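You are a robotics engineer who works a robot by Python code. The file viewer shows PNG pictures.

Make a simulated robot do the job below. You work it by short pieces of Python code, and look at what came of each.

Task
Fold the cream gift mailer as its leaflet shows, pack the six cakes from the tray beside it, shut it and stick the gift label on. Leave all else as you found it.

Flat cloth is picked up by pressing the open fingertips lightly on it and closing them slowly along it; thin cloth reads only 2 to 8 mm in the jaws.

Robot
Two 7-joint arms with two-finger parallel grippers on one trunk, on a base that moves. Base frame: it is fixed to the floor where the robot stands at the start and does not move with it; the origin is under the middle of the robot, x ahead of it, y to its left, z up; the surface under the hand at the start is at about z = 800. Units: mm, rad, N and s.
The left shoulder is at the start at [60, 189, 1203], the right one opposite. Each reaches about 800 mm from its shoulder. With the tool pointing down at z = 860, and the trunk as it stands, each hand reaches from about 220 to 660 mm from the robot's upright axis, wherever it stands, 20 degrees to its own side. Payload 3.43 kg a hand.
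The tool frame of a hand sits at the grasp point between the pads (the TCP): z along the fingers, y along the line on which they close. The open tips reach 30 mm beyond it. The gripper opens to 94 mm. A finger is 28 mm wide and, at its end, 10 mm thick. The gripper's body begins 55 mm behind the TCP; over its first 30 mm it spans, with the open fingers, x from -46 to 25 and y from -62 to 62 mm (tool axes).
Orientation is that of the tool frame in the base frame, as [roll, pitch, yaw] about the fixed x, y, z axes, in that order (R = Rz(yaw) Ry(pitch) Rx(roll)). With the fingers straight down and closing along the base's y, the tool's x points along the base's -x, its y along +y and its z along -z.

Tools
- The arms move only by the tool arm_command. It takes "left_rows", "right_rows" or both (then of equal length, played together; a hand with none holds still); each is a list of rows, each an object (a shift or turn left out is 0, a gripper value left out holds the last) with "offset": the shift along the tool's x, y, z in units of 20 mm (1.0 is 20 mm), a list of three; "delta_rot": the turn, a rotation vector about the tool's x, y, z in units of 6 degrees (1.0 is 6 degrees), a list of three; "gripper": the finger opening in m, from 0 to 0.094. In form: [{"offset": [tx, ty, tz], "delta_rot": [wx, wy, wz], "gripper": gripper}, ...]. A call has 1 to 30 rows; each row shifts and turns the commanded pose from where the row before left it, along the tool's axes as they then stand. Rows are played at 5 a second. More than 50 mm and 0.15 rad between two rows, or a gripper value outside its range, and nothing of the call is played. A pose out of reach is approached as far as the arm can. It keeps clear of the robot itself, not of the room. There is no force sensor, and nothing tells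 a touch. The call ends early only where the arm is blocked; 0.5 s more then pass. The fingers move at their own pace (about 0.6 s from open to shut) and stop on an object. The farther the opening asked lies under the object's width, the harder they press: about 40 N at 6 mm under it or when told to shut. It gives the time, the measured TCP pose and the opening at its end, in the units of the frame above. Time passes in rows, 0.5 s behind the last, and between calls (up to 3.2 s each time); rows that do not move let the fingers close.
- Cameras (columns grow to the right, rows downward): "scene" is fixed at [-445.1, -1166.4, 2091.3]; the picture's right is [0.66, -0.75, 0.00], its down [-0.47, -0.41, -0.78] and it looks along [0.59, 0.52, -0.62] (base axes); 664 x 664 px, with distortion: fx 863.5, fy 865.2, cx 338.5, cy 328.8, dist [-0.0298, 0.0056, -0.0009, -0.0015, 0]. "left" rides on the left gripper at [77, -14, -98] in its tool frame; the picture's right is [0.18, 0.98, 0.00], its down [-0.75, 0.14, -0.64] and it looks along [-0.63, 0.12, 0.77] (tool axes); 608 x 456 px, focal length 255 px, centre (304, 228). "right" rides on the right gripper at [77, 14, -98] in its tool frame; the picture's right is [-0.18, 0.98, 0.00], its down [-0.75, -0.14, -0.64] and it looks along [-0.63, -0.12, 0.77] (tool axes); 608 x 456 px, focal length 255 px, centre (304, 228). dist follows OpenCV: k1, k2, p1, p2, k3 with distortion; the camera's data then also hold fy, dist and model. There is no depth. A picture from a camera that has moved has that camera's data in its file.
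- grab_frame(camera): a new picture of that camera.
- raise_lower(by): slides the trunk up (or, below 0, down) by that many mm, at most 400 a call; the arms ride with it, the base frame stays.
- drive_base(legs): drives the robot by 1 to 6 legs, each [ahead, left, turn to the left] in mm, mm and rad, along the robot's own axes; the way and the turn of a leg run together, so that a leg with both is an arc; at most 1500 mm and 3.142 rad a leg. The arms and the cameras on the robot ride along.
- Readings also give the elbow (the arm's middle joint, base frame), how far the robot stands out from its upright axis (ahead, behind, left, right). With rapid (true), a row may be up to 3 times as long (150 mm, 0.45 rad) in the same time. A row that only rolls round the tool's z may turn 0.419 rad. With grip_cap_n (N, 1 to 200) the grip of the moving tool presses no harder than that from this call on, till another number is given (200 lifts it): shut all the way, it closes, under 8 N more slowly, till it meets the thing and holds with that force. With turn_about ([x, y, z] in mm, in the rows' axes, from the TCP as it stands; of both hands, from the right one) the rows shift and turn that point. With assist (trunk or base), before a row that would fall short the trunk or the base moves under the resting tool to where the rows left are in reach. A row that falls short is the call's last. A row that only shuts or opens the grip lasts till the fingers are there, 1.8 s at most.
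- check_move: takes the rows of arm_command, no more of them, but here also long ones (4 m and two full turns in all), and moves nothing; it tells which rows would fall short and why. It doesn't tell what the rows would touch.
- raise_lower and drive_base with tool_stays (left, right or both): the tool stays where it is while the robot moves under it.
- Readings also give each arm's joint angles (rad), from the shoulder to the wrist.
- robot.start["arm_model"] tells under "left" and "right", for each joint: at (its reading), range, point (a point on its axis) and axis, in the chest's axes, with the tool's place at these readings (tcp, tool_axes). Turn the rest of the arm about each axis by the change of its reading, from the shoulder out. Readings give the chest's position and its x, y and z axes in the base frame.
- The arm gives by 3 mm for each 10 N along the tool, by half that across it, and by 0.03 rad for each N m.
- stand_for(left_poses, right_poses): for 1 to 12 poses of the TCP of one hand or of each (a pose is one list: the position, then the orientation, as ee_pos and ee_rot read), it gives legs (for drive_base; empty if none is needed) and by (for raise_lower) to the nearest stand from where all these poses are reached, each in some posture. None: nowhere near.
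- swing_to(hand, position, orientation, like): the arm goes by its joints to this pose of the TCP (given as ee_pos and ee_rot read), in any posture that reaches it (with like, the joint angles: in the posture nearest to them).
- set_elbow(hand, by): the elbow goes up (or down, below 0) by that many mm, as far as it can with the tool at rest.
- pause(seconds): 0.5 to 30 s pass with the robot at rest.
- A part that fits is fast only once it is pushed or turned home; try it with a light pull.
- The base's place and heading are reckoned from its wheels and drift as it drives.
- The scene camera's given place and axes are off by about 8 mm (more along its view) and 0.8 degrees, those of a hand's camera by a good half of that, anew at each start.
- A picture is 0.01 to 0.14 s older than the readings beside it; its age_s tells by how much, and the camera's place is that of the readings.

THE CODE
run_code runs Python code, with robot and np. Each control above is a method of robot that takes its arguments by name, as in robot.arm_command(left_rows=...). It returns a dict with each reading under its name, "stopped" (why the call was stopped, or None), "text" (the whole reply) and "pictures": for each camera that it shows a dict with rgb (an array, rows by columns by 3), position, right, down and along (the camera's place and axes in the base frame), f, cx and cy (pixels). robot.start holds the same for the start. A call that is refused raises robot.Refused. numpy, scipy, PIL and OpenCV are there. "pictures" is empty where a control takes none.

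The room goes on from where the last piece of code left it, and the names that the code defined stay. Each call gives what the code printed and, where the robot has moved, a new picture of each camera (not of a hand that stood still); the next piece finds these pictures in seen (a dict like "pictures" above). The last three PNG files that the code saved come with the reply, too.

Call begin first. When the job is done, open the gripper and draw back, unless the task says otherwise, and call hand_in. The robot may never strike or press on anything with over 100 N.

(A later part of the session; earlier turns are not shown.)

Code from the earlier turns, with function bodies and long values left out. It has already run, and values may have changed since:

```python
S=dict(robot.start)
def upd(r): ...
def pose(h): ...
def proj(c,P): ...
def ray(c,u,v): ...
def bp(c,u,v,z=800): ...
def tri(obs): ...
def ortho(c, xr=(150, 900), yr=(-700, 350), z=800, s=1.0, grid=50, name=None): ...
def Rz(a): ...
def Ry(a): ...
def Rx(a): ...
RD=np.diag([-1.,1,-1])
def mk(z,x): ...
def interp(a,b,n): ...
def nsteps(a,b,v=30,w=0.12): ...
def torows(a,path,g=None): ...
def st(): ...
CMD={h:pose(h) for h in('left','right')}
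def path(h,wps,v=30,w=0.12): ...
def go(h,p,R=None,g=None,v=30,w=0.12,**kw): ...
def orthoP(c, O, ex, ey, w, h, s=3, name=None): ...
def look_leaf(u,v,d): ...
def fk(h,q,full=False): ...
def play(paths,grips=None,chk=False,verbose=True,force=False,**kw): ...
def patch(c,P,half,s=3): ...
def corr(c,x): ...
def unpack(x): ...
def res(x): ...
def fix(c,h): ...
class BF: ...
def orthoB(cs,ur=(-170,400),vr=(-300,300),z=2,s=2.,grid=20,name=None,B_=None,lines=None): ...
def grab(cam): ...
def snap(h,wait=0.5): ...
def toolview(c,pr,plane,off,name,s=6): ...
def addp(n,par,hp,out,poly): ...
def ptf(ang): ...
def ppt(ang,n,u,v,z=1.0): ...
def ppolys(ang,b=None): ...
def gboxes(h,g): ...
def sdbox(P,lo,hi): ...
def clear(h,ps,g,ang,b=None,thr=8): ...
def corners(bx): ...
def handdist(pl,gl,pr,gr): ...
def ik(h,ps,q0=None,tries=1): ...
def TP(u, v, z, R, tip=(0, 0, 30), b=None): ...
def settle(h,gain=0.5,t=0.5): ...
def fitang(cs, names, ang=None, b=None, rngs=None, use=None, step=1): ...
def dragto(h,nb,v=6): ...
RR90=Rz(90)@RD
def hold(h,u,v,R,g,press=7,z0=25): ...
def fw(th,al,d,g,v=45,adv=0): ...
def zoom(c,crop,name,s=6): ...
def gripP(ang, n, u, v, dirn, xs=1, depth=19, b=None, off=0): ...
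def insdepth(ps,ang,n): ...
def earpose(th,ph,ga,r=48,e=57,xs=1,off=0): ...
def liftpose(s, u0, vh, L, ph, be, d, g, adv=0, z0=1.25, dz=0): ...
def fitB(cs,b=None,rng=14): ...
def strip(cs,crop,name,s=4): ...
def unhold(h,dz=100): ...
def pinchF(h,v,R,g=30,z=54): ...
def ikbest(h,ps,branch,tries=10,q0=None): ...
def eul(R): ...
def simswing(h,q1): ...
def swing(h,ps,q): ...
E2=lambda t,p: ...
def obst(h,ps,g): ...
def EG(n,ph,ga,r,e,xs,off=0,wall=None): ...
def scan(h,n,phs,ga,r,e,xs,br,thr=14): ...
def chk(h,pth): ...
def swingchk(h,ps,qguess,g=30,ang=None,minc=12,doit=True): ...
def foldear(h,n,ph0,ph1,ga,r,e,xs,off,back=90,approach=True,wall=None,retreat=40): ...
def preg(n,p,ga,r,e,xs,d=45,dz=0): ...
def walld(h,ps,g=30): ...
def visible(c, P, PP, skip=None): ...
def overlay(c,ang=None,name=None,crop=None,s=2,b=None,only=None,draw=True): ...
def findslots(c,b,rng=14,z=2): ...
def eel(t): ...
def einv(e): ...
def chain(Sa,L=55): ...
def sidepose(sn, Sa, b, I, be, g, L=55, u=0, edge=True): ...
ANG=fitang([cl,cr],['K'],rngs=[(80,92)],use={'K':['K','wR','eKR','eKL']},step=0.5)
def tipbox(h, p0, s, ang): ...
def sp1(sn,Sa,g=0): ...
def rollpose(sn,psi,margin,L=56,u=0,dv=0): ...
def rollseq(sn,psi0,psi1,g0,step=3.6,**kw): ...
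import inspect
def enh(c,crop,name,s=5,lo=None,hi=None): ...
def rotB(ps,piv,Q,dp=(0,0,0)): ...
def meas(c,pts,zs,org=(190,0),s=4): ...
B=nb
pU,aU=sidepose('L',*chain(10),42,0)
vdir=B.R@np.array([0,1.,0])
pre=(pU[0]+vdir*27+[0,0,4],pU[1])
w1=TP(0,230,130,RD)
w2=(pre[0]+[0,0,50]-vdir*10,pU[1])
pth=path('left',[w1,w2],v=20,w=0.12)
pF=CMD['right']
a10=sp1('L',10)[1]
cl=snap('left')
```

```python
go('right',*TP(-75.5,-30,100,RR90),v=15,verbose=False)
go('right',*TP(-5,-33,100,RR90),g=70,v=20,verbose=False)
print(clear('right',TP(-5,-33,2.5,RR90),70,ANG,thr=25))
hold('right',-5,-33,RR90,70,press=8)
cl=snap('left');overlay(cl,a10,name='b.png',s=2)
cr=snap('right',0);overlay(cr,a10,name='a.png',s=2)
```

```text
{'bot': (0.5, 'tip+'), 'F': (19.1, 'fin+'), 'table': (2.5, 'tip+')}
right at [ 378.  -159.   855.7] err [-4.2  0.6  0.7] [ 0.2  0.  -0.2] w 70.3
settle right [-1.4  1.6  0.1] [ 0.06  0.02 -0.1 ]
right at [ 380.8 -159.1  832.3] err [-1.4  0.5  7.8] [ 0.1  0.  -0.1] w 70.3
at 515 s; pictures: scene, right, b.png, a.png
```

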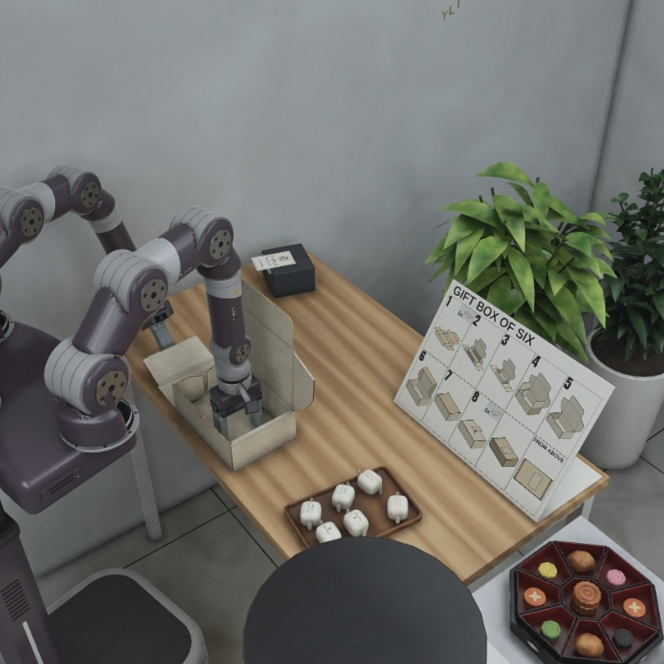

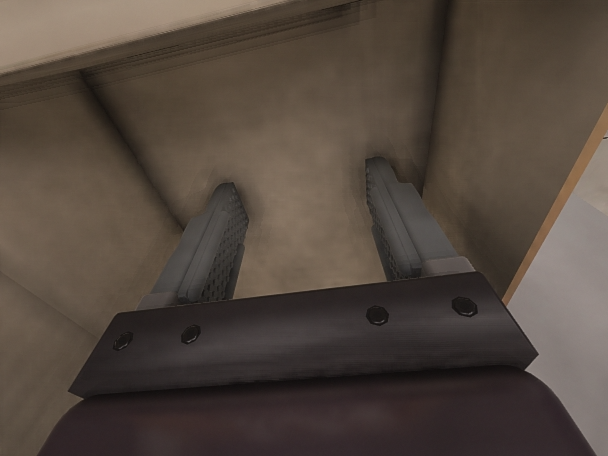

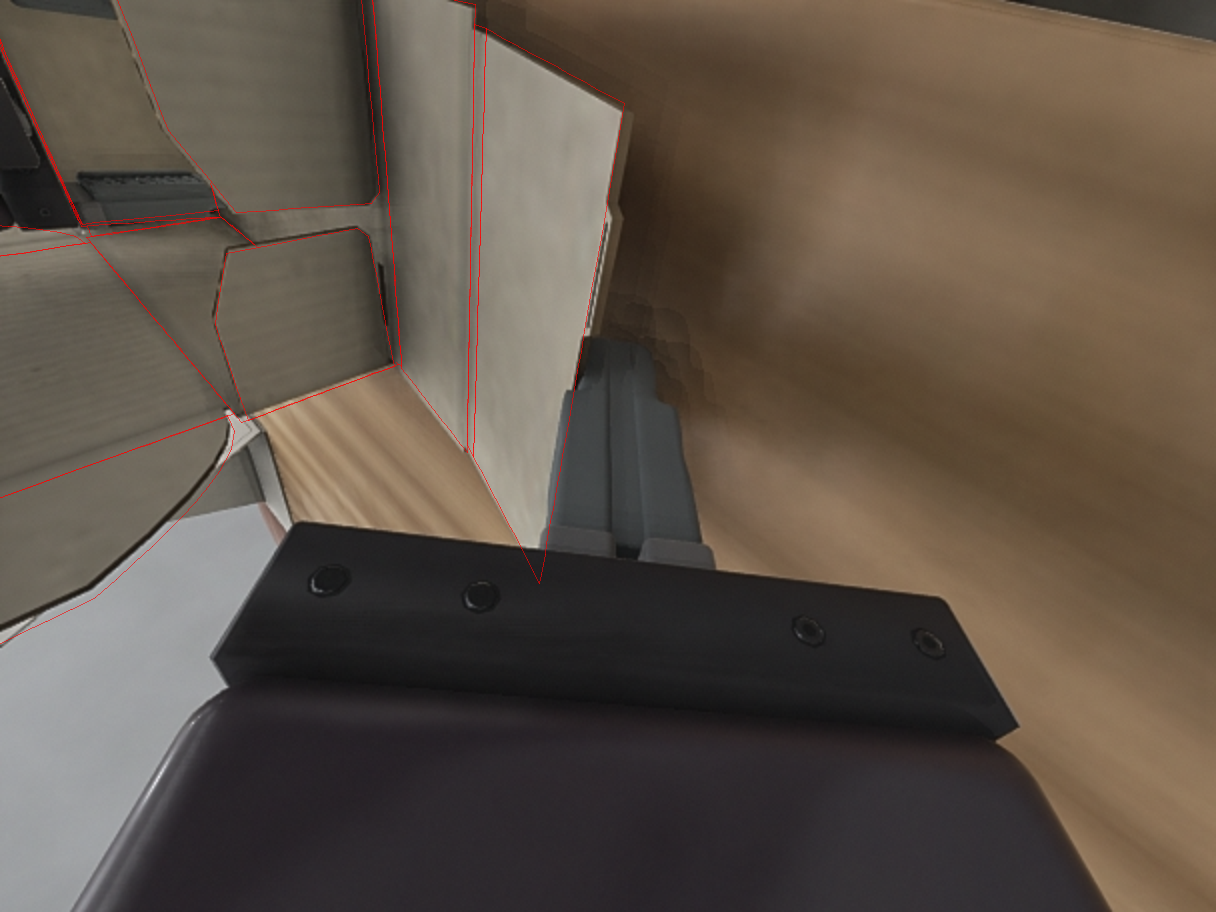

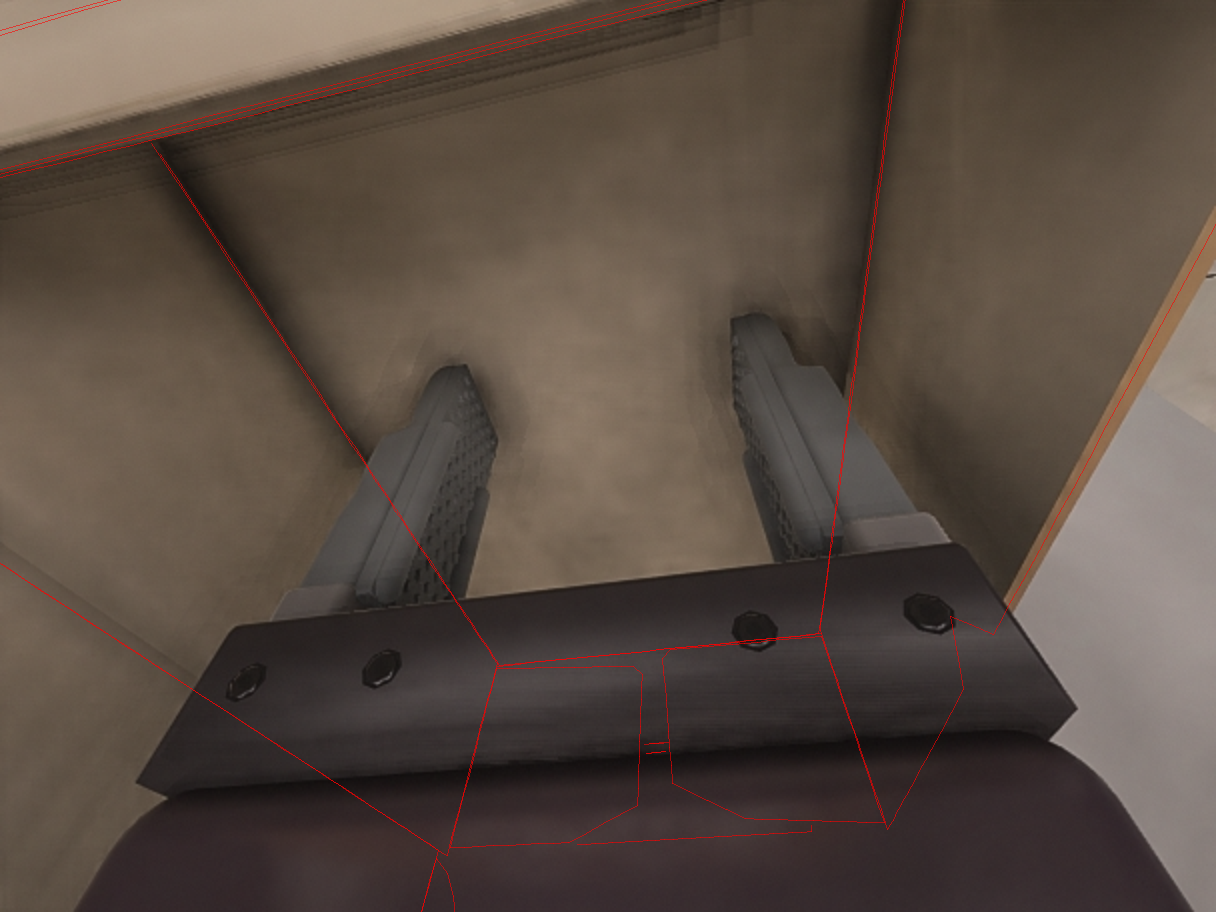

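```python
P=[sp1('L',t)[0] for t in np.arange(12,50.1,2)]
play({'left':P})
a_=sp1('L',50)[1]
cl=snap('left');overlay(cl,a_,name='b.png',s=2)
for t in(60,70,80):
    ps,a=sp1('L',t);print(t,a['bL'],a['IL'],handdist(ps,0,pose('right'),70),clear('left',ps,0,a))
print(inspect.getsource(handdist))
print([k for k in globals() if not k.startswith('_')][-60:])
```

```text
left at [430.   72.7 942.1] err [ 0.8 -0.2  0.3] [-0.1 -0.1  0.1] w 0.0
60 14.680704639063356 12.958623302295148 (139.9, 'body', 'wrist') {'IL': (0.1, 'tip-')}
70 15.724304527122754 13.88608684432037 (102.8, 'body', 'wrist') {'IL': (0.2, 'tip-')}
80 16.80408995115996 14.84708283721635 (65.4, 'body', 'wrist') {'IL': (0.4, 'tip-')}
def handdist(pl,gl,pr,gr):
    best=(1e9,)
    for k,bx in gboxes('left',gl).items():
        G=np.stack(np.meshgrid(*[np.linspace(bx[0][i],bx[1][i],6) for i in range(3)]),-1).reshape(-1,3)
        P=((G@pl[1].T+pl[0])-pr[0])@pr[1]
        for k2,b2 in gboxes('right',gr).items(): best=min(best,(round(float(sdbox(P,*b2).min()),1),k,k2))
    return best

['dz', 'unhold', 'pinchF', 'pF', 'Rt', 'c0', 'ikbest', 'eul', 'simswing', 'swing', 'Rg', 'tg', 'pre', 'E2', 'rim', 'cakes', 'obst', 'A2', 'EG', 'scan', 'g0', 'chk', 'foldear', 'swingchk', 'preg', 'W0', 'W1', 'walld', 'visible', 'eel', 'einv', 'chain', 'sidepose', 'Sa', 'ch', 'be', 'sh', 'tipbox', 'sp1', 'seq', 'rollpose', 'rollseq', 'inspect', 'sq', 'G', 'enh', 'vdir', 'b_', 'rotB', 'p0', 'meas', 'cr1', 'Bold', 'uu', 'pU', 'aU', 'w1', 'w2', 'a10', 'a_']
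at 521 s; pictures: scene, left, b.png
```

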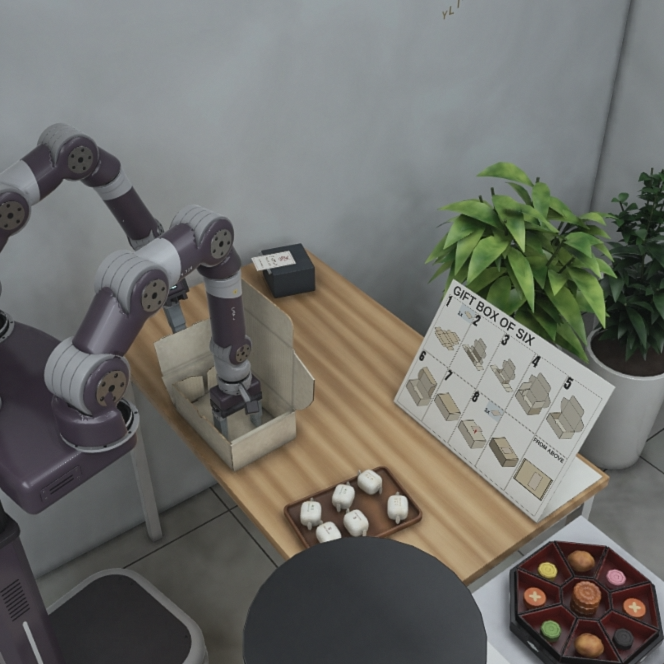

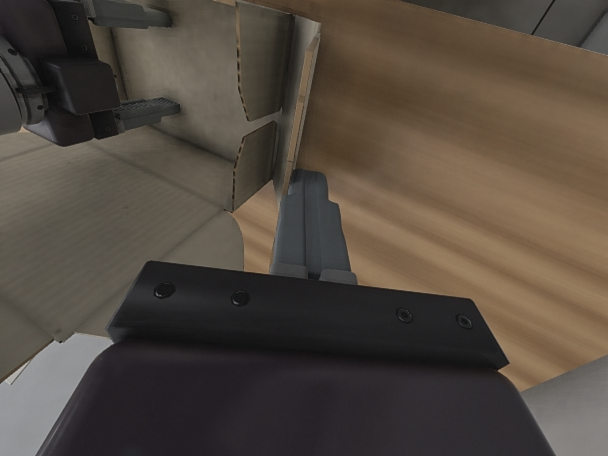

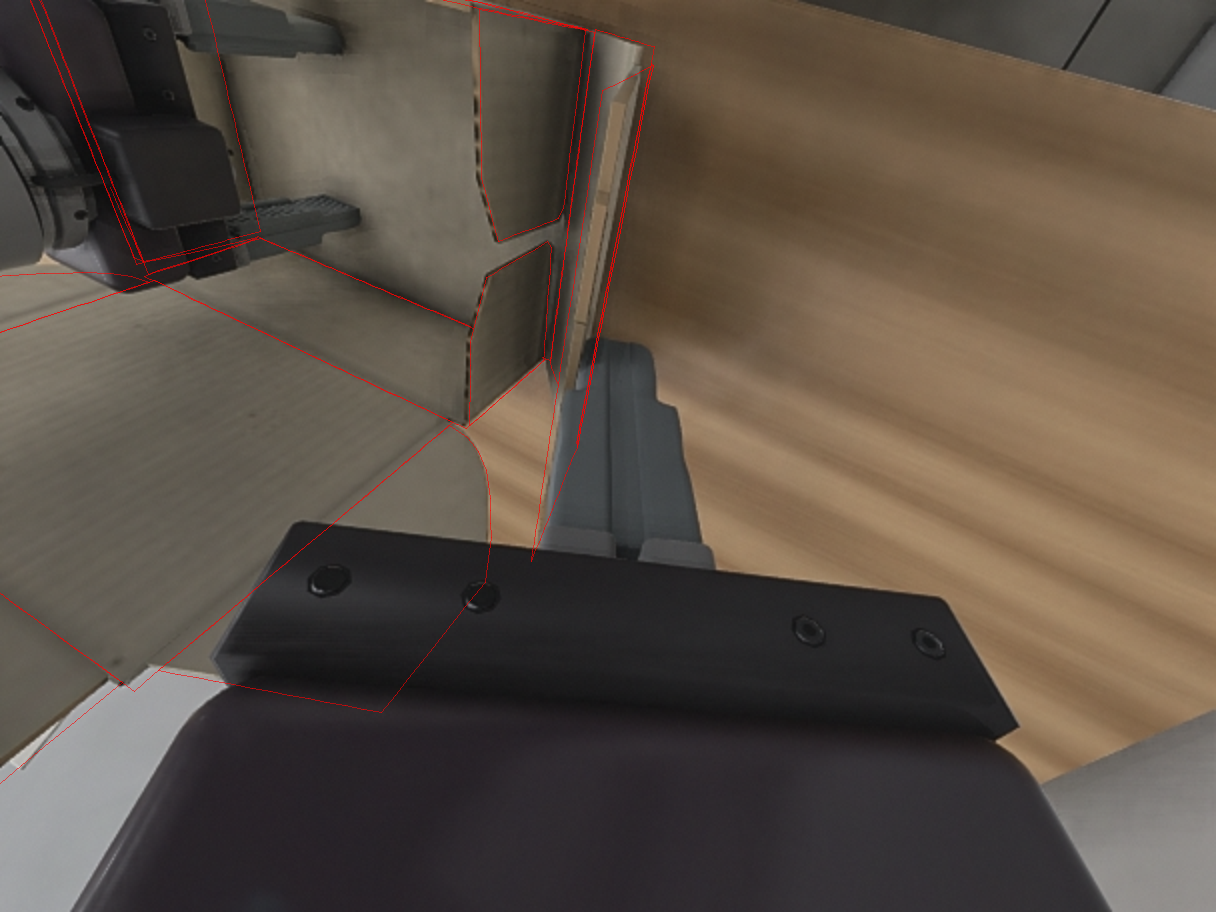

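```python
P=[sp1('L',t)[0] for t in np.arange(52,80.1,2)]
play({'left':P})
G=list(np.arange(8,80.1,8));P=[sp1('L',80,g)[0] for g in G]
play({'left':P},{'left':G})
ch=chain(80)
Q=[]
for f in np.linspace(0,1,4)[1:]:
    Q.append((80+10*f,ch[1]+2*f,ch[2]+4*f))
for t in np.arange(21,49.1,2): Q.append((90,t,t))
PP=[sidepose('L',*q,0,80) for q in Q]
print(min(handdist(p,80,pose('right'),70) for p,a in PP[::3]+PP[-1:]))
print([clear('left',p,80,a,thr=5) for p,a in PP[::4]+PP[-1:]])
play({'left':[p for p,a in PP[:10]]})
a_=PP[9][1]
cl=snap('left');overlay(cl,a_,name='b.png',s=2)
```

```text
left at [414.8 -10.7 964.5] err [ 0.6 -0.1 -0.6] [-0.1 -0.2 -0. ] w 0.0
left at [421.3  27.9 963.8] err [ 0.  -0.8  0.2] [ 0.1 -0.3 -0.2] w 80.2
(32.6, 'fin-', 'blk')
[{'IL': (0.6, 'tip-')}, {'IL': (0.7, 'tip-')}, {'IL': (0.2, 'tip-')}, {'IL': (0.0, 'tip-')}, {'IL': (0.1, 'tip-')}, {'IL': (0.3, 'tip-')}]
left at [412.7 -22.4 937.4] err [ 0.5 -0.7 -0. ] [ 0.  -0.1 -0. ] w 80.6
at 530 s; pictures: scene, left, b.png
```

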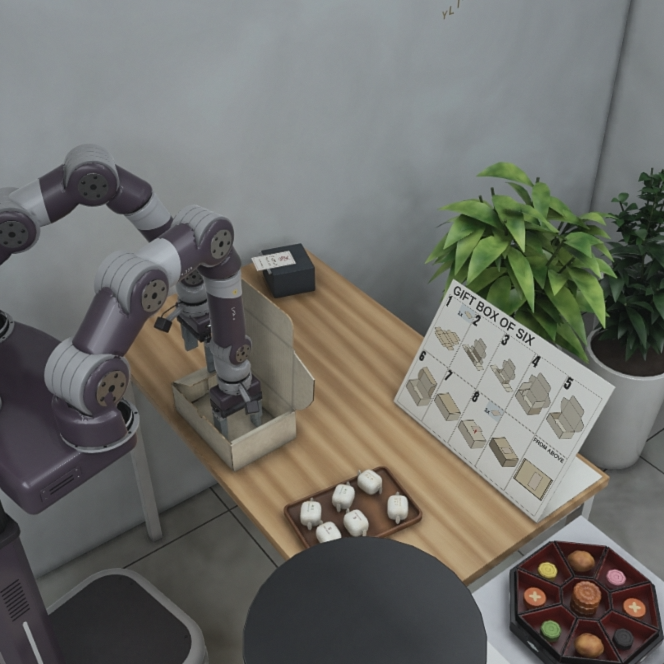

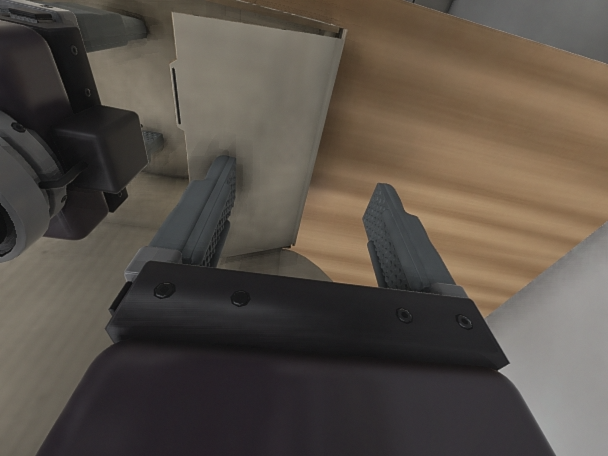

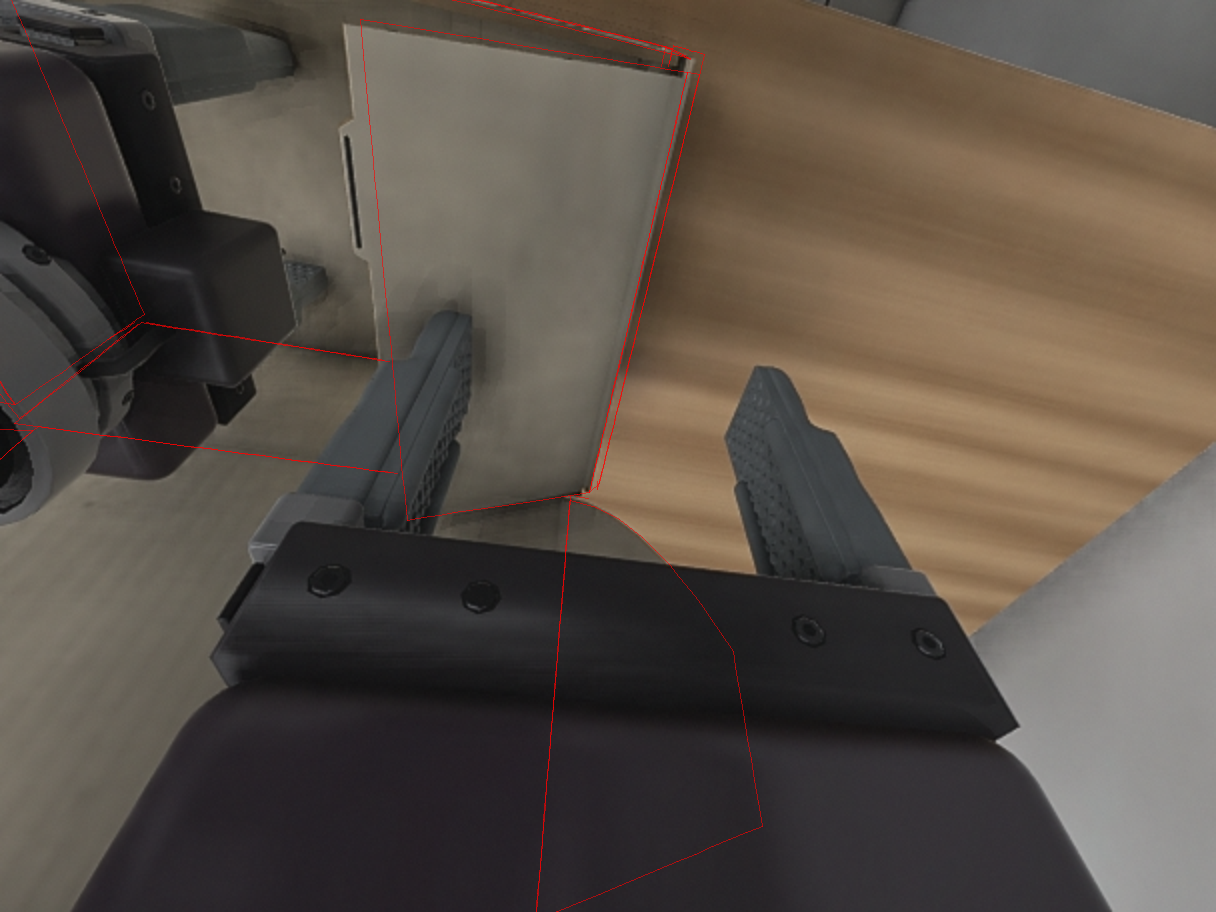

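```python
play({'left':[p for p,a in PP[10:]]})
a_=PP[-1][1]
cl=snap('left');overlay(cl,a_,name='b.png',s=2)
seq=rollseq('L',8,76,80)
print(np.round(CMD['left'][0],1))
for s in seq: print(np.round(s[0][0],1),round(s[1],1),s[2])
```

```text
left at [411.6 -29.  905.5] err [ 0.7 -0.   0.6] [-0.1 -0.1 -0. ] w 80.4
[410.9 -29.  904.9]
[409.6 -36.1 899.3] 76.4 12.75
[409.4 -37.1 895.5] 72.8 16.5
[409.2 -38.1 891.8] 68.9 20.25
[409.1 -38.9 888.4] 65.1 23.75
[408.9 -39.6 885.4] 61.4 27.0
[409.1 -38.5 879.4] 57.8 33.5
[409.5 -36.7 873.7] 54.2 40.25
[409.8 -34.9 869. ] 50.4 46.25
[410.1 -33.1 865.2] 46.7 51.5
[410.4 -31.2 861.9] 42.9 56.5
[410.8 -29.4 859.3] 39.3 61.0
[411.1 -27.6 856.9] 35.5 65.5
[411.4 -25.7 855. ] 31.7 69.75
[411.8 -23.9 853.4] 28.1 73.75
at 533 s; pictures: scene, left, b.png
```

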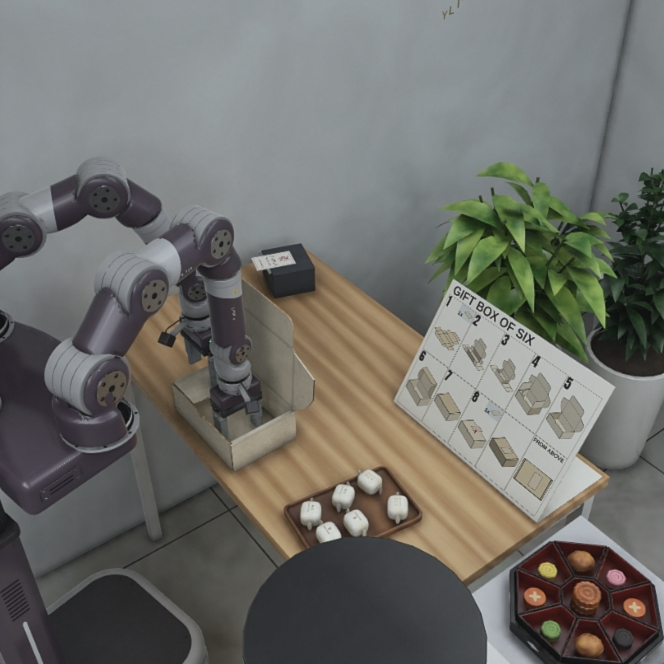

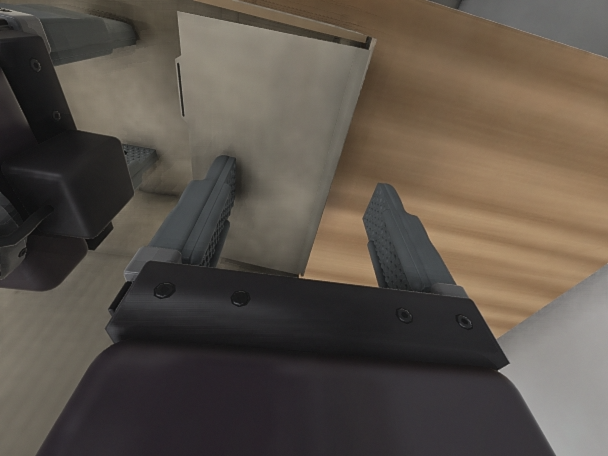

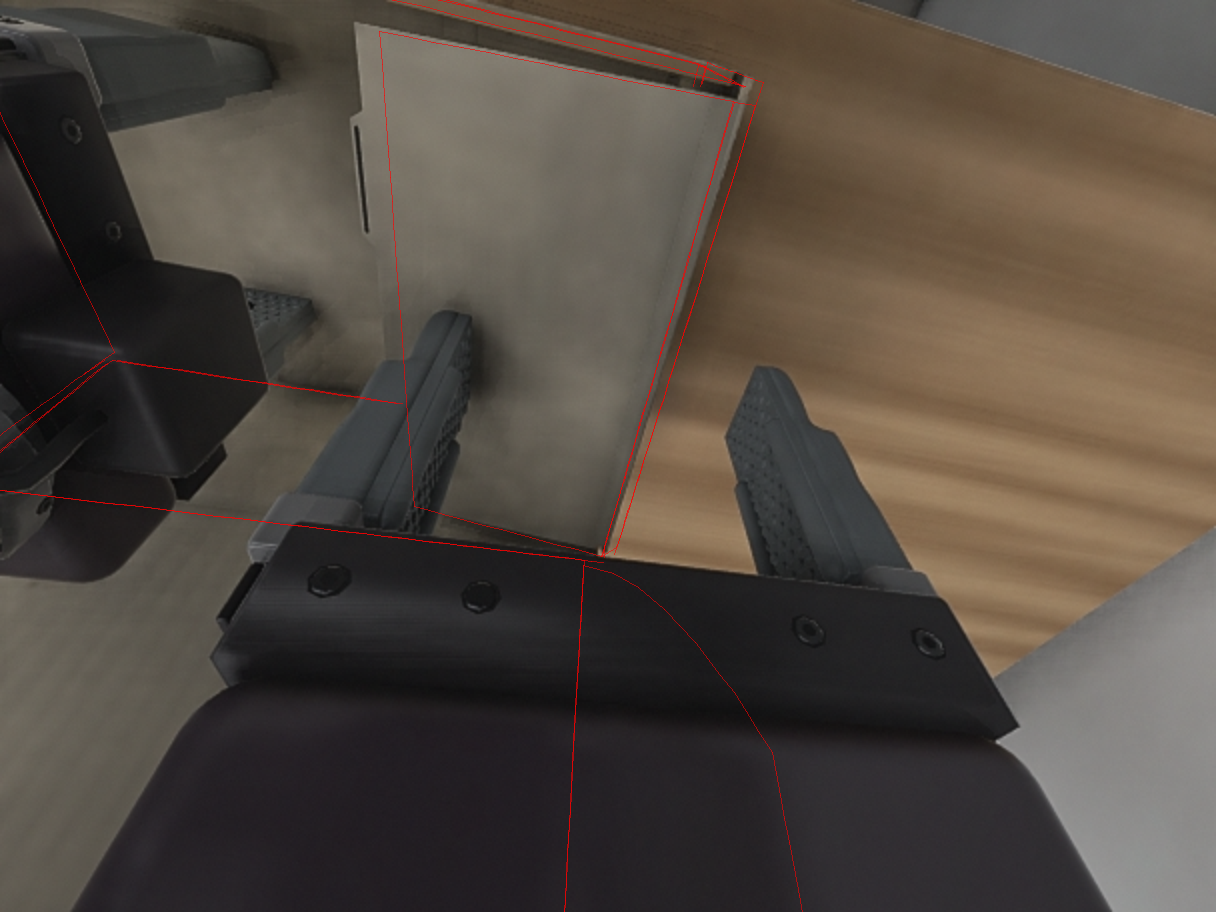

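```python
seq=rollseq('L',8,76,80,dv=-1.2)
P=[];G=[]
for s in seq[:11]:
    P+= [s[0],s[0]]; G+=[s[1],s[1]]
print(min(handdist(s[0],s[1],pose('right'),70) for s in seq[:6]))
P[0]=((P[0][0]+CMD['left'][0])/2,P[0][1])
play({'left':P},{'left':G},grip_cap_n=40)
ANG.update(SL=90,bL=(90+61)/2,IL=(90+61)/2)
cl=snap('left');overlay(cl,name='b.png',s=2);st()
```

```text
(26.1, 'fin-', 'blk')
left at [411.8 -31.4 858.9] err [ 1.2 -0.8 -0.4] [-0.2 -0.1  0.2] w 38.9
left [411.7, -31.4, 858.9] [-3.138, 0.003, 2.966] 38.9 [-0.559, 0.962, 0.234, 1.606, 0.007, 0.337, 0.375]
right [381.0, -159.2, 832.3] [-3.141, 0.004, -1.753] 70.3 [-0.091, 0.829, 0.466, 1.817, 0.117, 0.028, -1.415]
t 538.7 base [1.5, -1.6, -0.006] chest [0.8, -1.5, 1190.9]
at 539 s; pictures: scene, left, b.png
```

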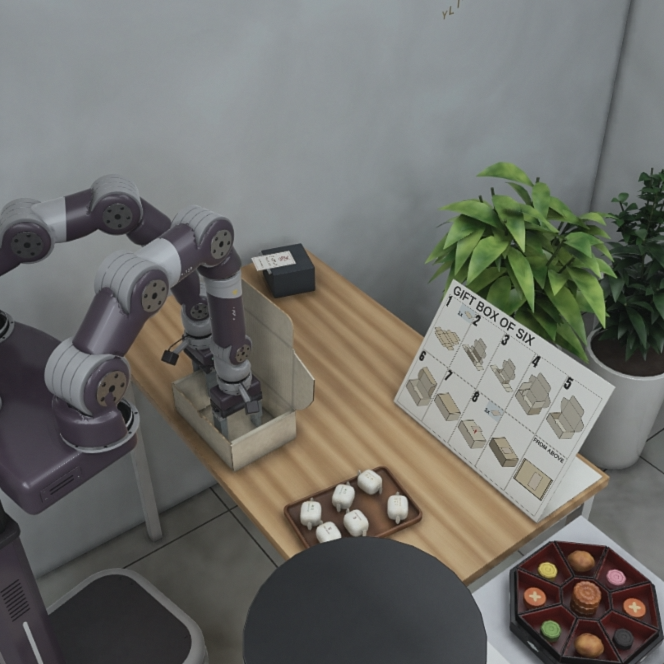

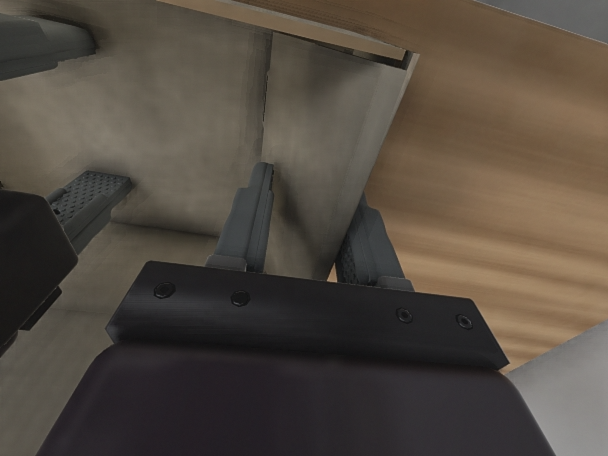

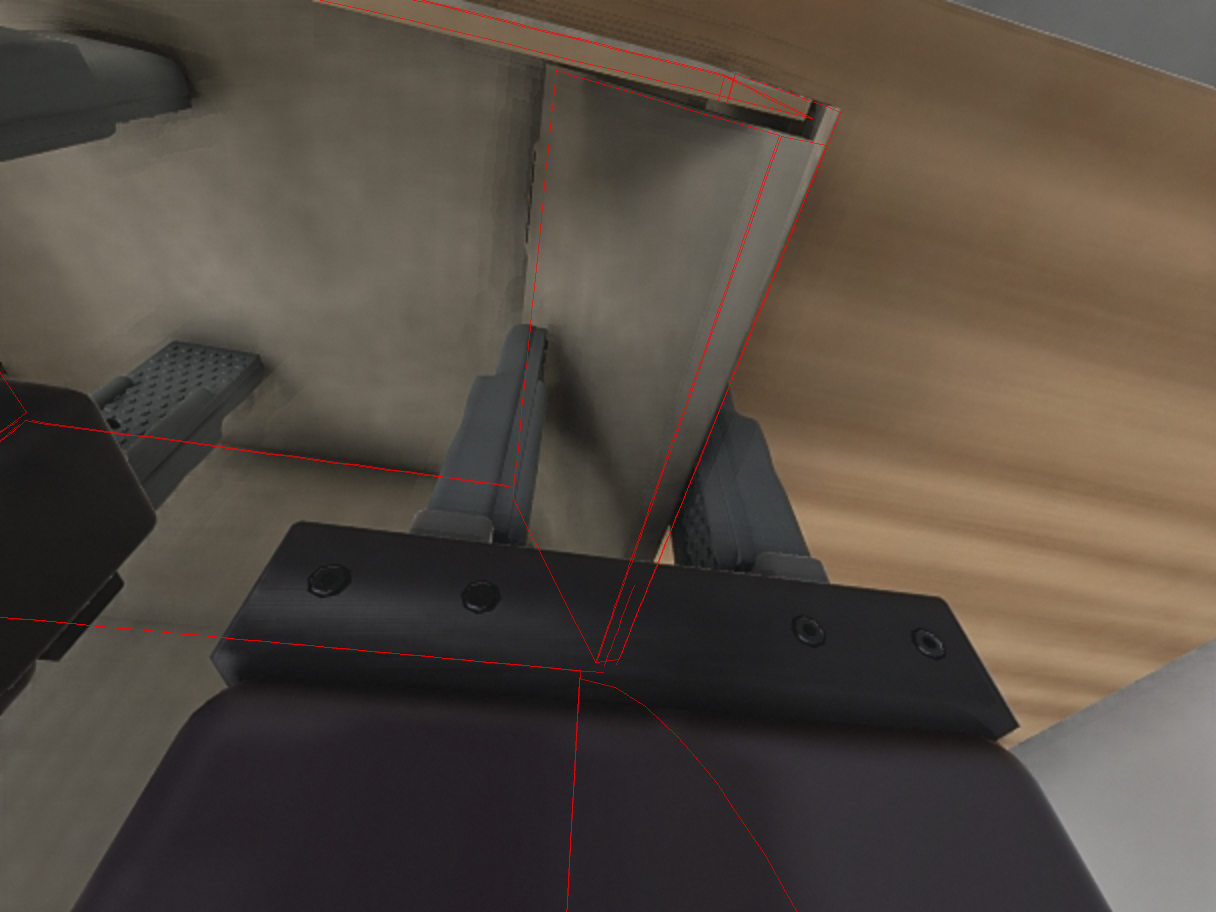

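```python
p=CMD['left'][0].copy();R=CMD['left'][1];gl=39.3
for g,z in [(35.5,857.5),(31.7,856.7),(28,856.7),(24.4,857.2),(20.6,857.8),(17,858.3),(13.5,858.7)]:
    p=p+vdir*(gl-g)/2;p[2]=z;gl=g
    play({'left':[(p.copy(),R)]*2},{'left':g})
cl=snap('left');enh(cl,(240,0,450,300),'a.png',4,20,150)
```

```text
left at [411.4 -28.7 857.3] err [ 0.5  0.1 -0.2] [-0.4  0.1 -0. ] w 38.9
left at [411.4 -27.9 856.5] err [ 0.2 -1.  -0.2] [-0.   0.  -0.1] w 31.4
left at [413.9 -25.3 858. ] err [ 2.3 -0.2  1.3] [-0.3 -0.1 -0.1] w 27.4
left at [412.9 -23.8 857.4] err [ 1.  -0.5  0.2] [-0.4  0.2 -0.2] w 25.1
left at [413.1 -22.8 857. ] err [ 0.9 -1.4 -0.8] [-0.7 -0.1 -0.1] w 22.2
left at [412.7 -22.4 858.5] err [ 0.2 -2.8  0.2] [-1.1  0.1 -0.2] w 18.9
left at [413.  -19.  859.1] err [ 0.2 -1.1  0.4] [-0.4 -0.  -0.1] w 14.7
at 549 s; pictures: scene, left, a.png
```

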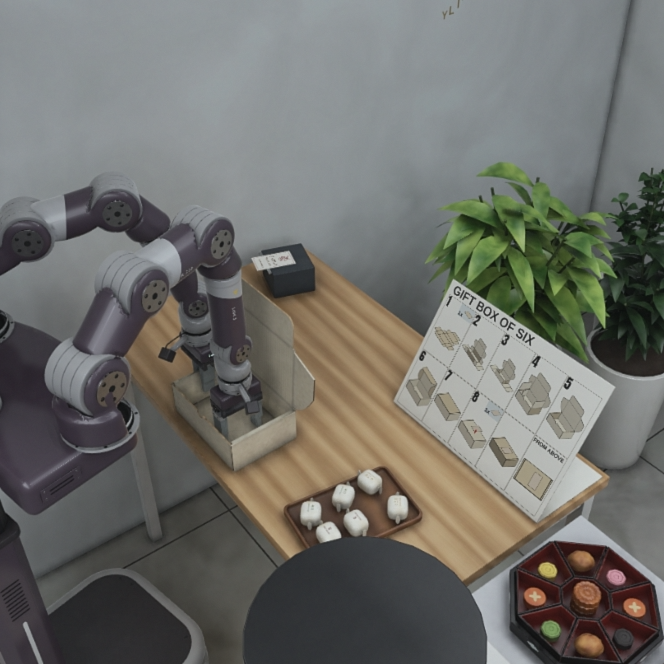

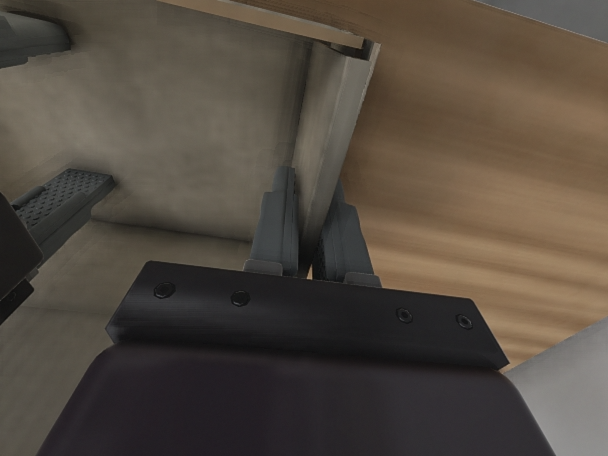

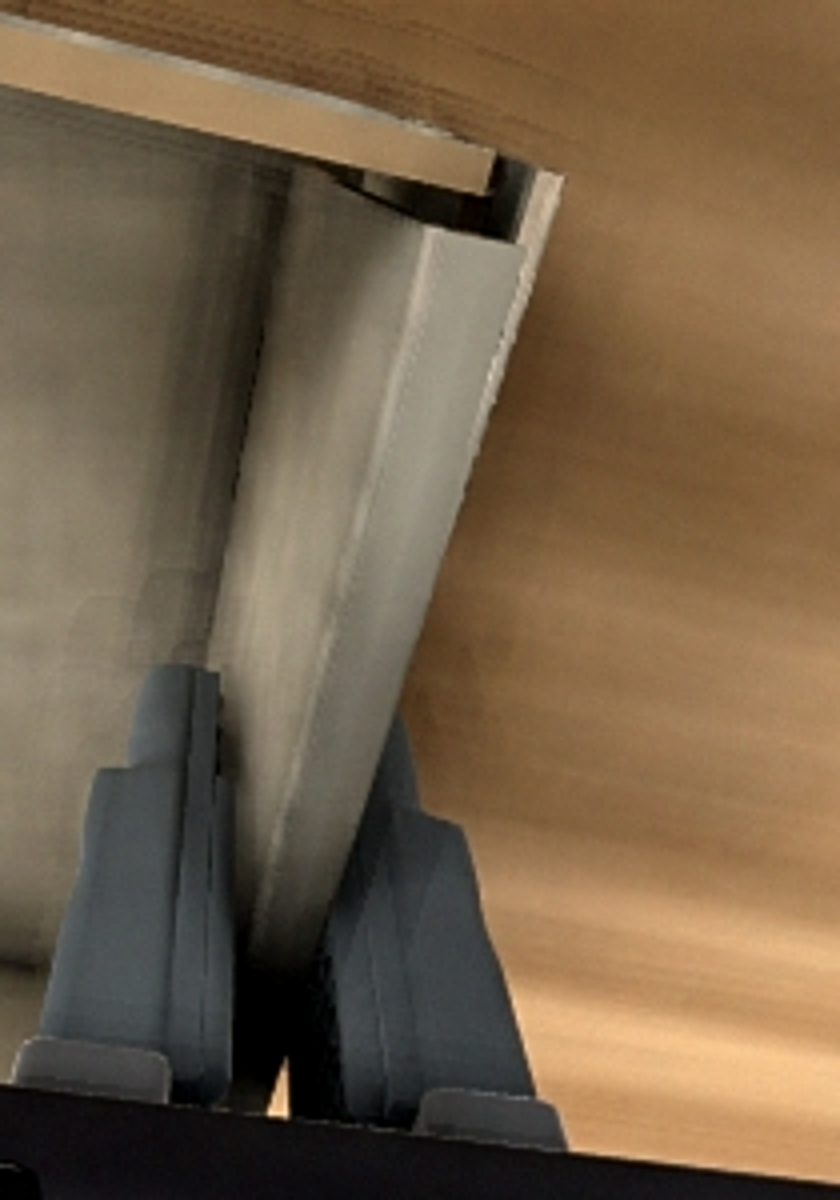

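```python
meas(cl,[(292,175),(250,420),(210,650)],(802.5,),org=(240,0))
meas(cl,[(565,178),(522,245),(428,228),(400,700),(255,930)],(875.5,),org=(240,0))
p0=CMD['left']
print([handdist(rotB(p0,(0,116,74),Rx(t)),15,pose('right'),70) for t in(5,8)])
P=[rotB(p0,(0,116,74),Rx(t),(0,0,0.18*t)) for t in np.arange(1,6.1,1)]
play({'left':P})
cl=snap('left');enh(cl,(240,0,450,300),'a.png',4,20,150)
```

```text
802.5 [(np.float64(-68.5), np.float64(100.0)), (np.float64(-39.9), np.float64(100.0)), (np.float64(-4.2), np.float64(100.0))]
875.5 [(np.float64(-76.6), np.float64(114.8)), (np.float64(-72.6), np.float64(113.4)), (np.float64(-72.3), np.float64(106.8)), (np.float64(-37.8), np.float64(114.7)), (np.float64(-8.4), np.float64(106.9))]
[(44.1, 'body', 'blk'), (37.7, 'wrist', 'wrist')]
left at [416.1 -19.  859.2] err [ 3.  -2.7 -0.2] [-1.7  0.2 -0.3] w 14.6
EXTRA ['stopped in row 6 (right hand): the arm was blocked; the commanded pose is now the measured one']
STOPPED stopped in row 6 (right hand): the arm was blocked; the commanded pose is now the measured one
Traceback (most recent call last):
  File "code105", line 6, in <module>
    play({'left':P})
    ~~~~^^^^^^^^^^^^
  File "code8", line 46, in play
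    raise RuntimeError('stopped')
RuntimeError: stopped
at 551 s; pictures: scene, left
```

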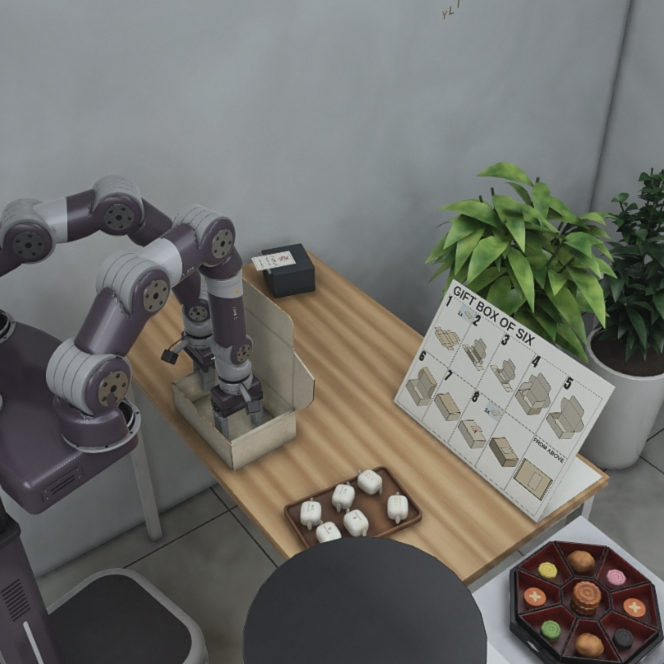

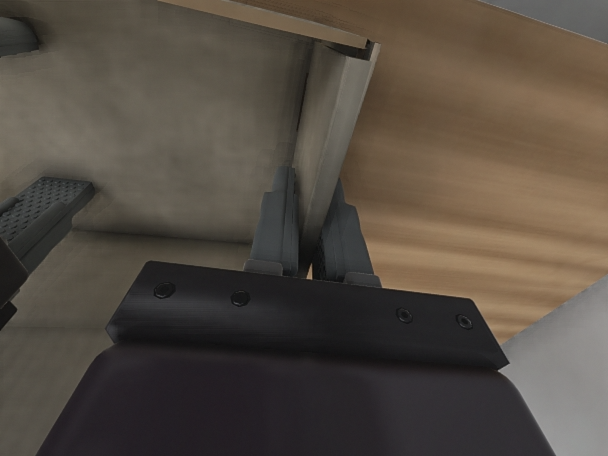

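```python
st();print(S['left_elbow'],S['right_elbow']);print(CMD['right'][0],pose('right')[0])
cl=snap('left');enh(cl,(240,0,450,300),'a.png',4,20,150);st()
cs=snap('scene',0);zoom(cs,(20,150,340,480),'c.png',3)
```

```text
left [416.1, -19.0, 859.2] [3.066, 0.001, 2.958] 14.6 [-0.565, 0.96, 0.237, 1.6, -0.197, 0.375, 0.567]
right [381.7, -159.8, 833.0] [-3.141, 0.004, -1.753] 70.5 [-0.091, 0.826, 0.463, 1.826, 0.106, 0.024, -1.405]
t 550.7 base [1.6, -1.5, -0.006] chest [2.4, -0.5, 1190.4]
[306.0, 34.1, 1305.7] [339.8, -162.5, 1311.1]
[ 382.224 -159.589  824.5  ] [ 381.7 -159.8  833. ]
left [413.9, -19.2, 857.9] [3.066, 0.003, 2.96] 14.5 [-0.567, 0.958, 0.239, 1.602, -0.201, 0.374, 0.574]
right [381.4, -159.8, 833.1] [3.141, 0.004, -1.751] 70.5 [-0.091, 0.826, 0.464, 1.826, 0.105, 0.023, -1.405]
t 551.2 base [1.6, -1.6, -0.006] chest [2.3, -0.3, 1190.7]
at 551 s; pictures: scene, a.png, c.png
```

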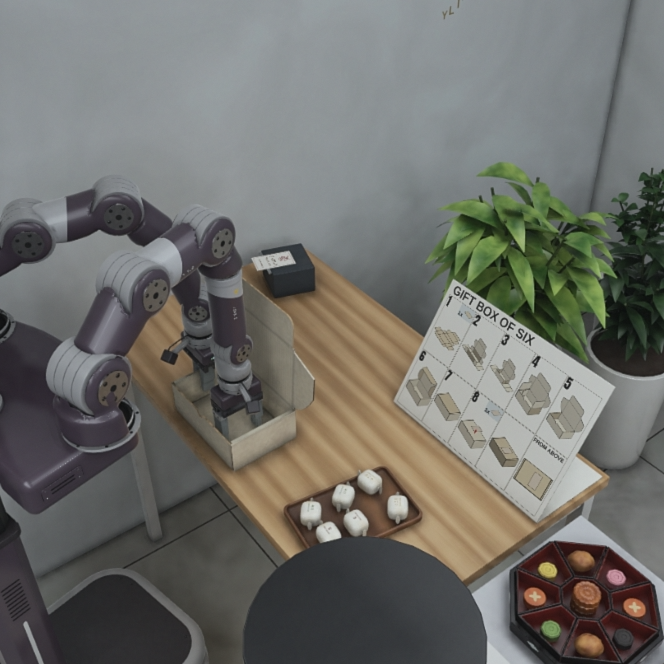

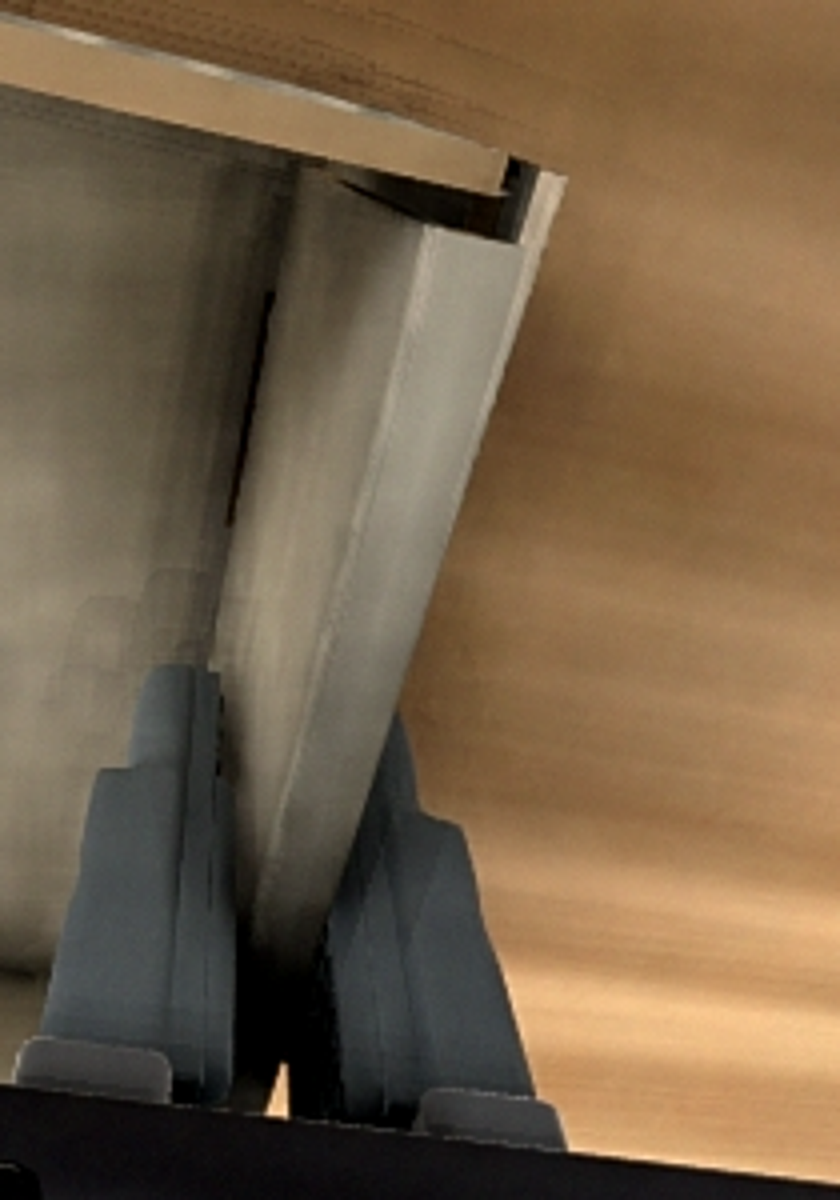

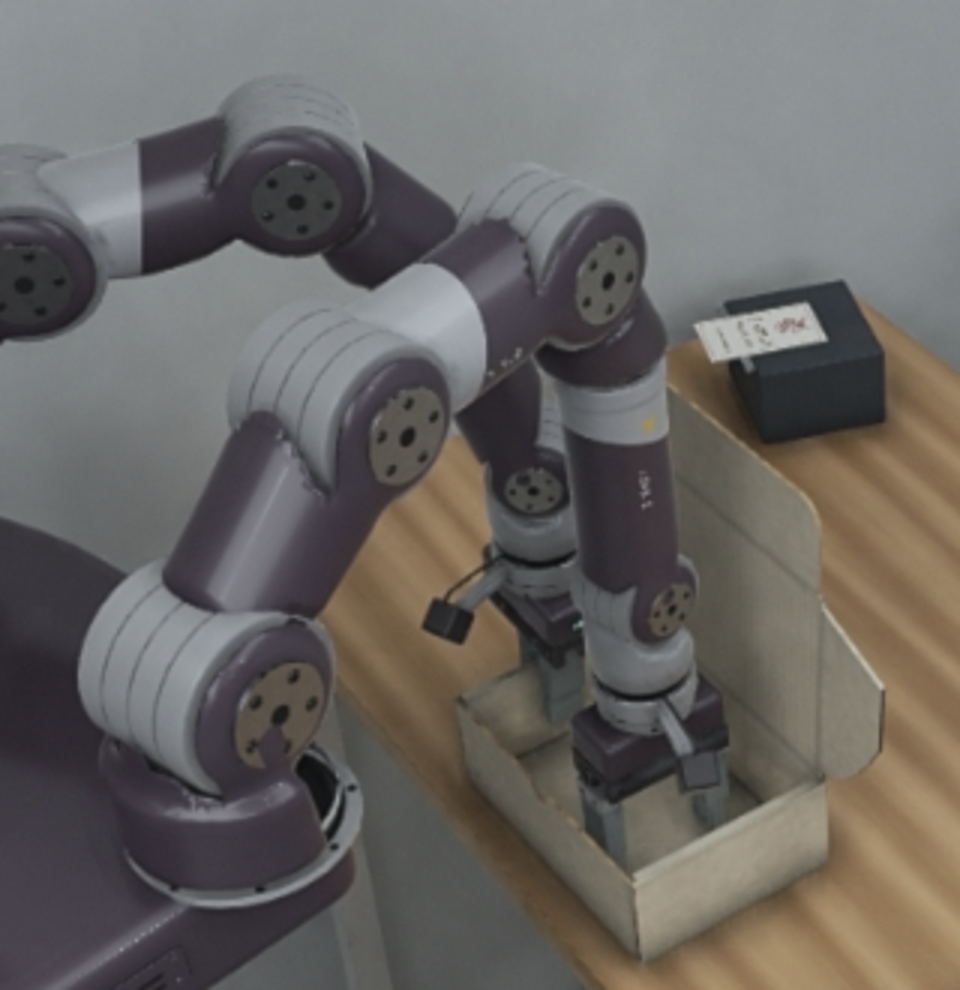

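```python
CMD['right']=pose('right');CMD['left']=pose('left')
go('right',CMD['right'][0]+[0,0,-6],CMD['right'][1],v=3)
meas(cl,[(300,175),(255,420),(212,650)],(802.5,),org=(240,0))
meas(cl,[(568,178),(522,245),(428,228),(400,700),(255,930)],(875.5,),org=(240,0))
p0=CMD['left']
P=[rotB(p0,(0,116,74),Rx(t),(0,0.5*t,0.1*t)) for t in np.arange(1,4.1,1)]
play({'left':P})
cl=snap('left');enh(cl,(240,0,450,300),'a.png',4,20,150)
```

```text
right at [ 381.3 -159.8  832.9] err [-0.1  0.   5.8] [0. 0. 0.] w 70.5
802.5 [(np.float64(-67.7), np.float64(108.8)), (np.float64(-39.0), np.float64(108.6)), (np.float64(-3.3), np.float64(108.2))]
875.5 [(np.float64(-75.7), np.float64(117.0)), (np.float64(-71.5), np.float64(115.3)), (np.float64(-71.3), np.float64(108.5)), (np.float64(-36.3), np.float64(116.7)), (np.float64(-7.1), np.float64(108.8))]
left at [414.3 -18.9 857.5] err [-0.2 -2.8 -0.5] [-1.2  0.2 -0. ] w 16.3
at 554 s; pictures: scene, a.png
```

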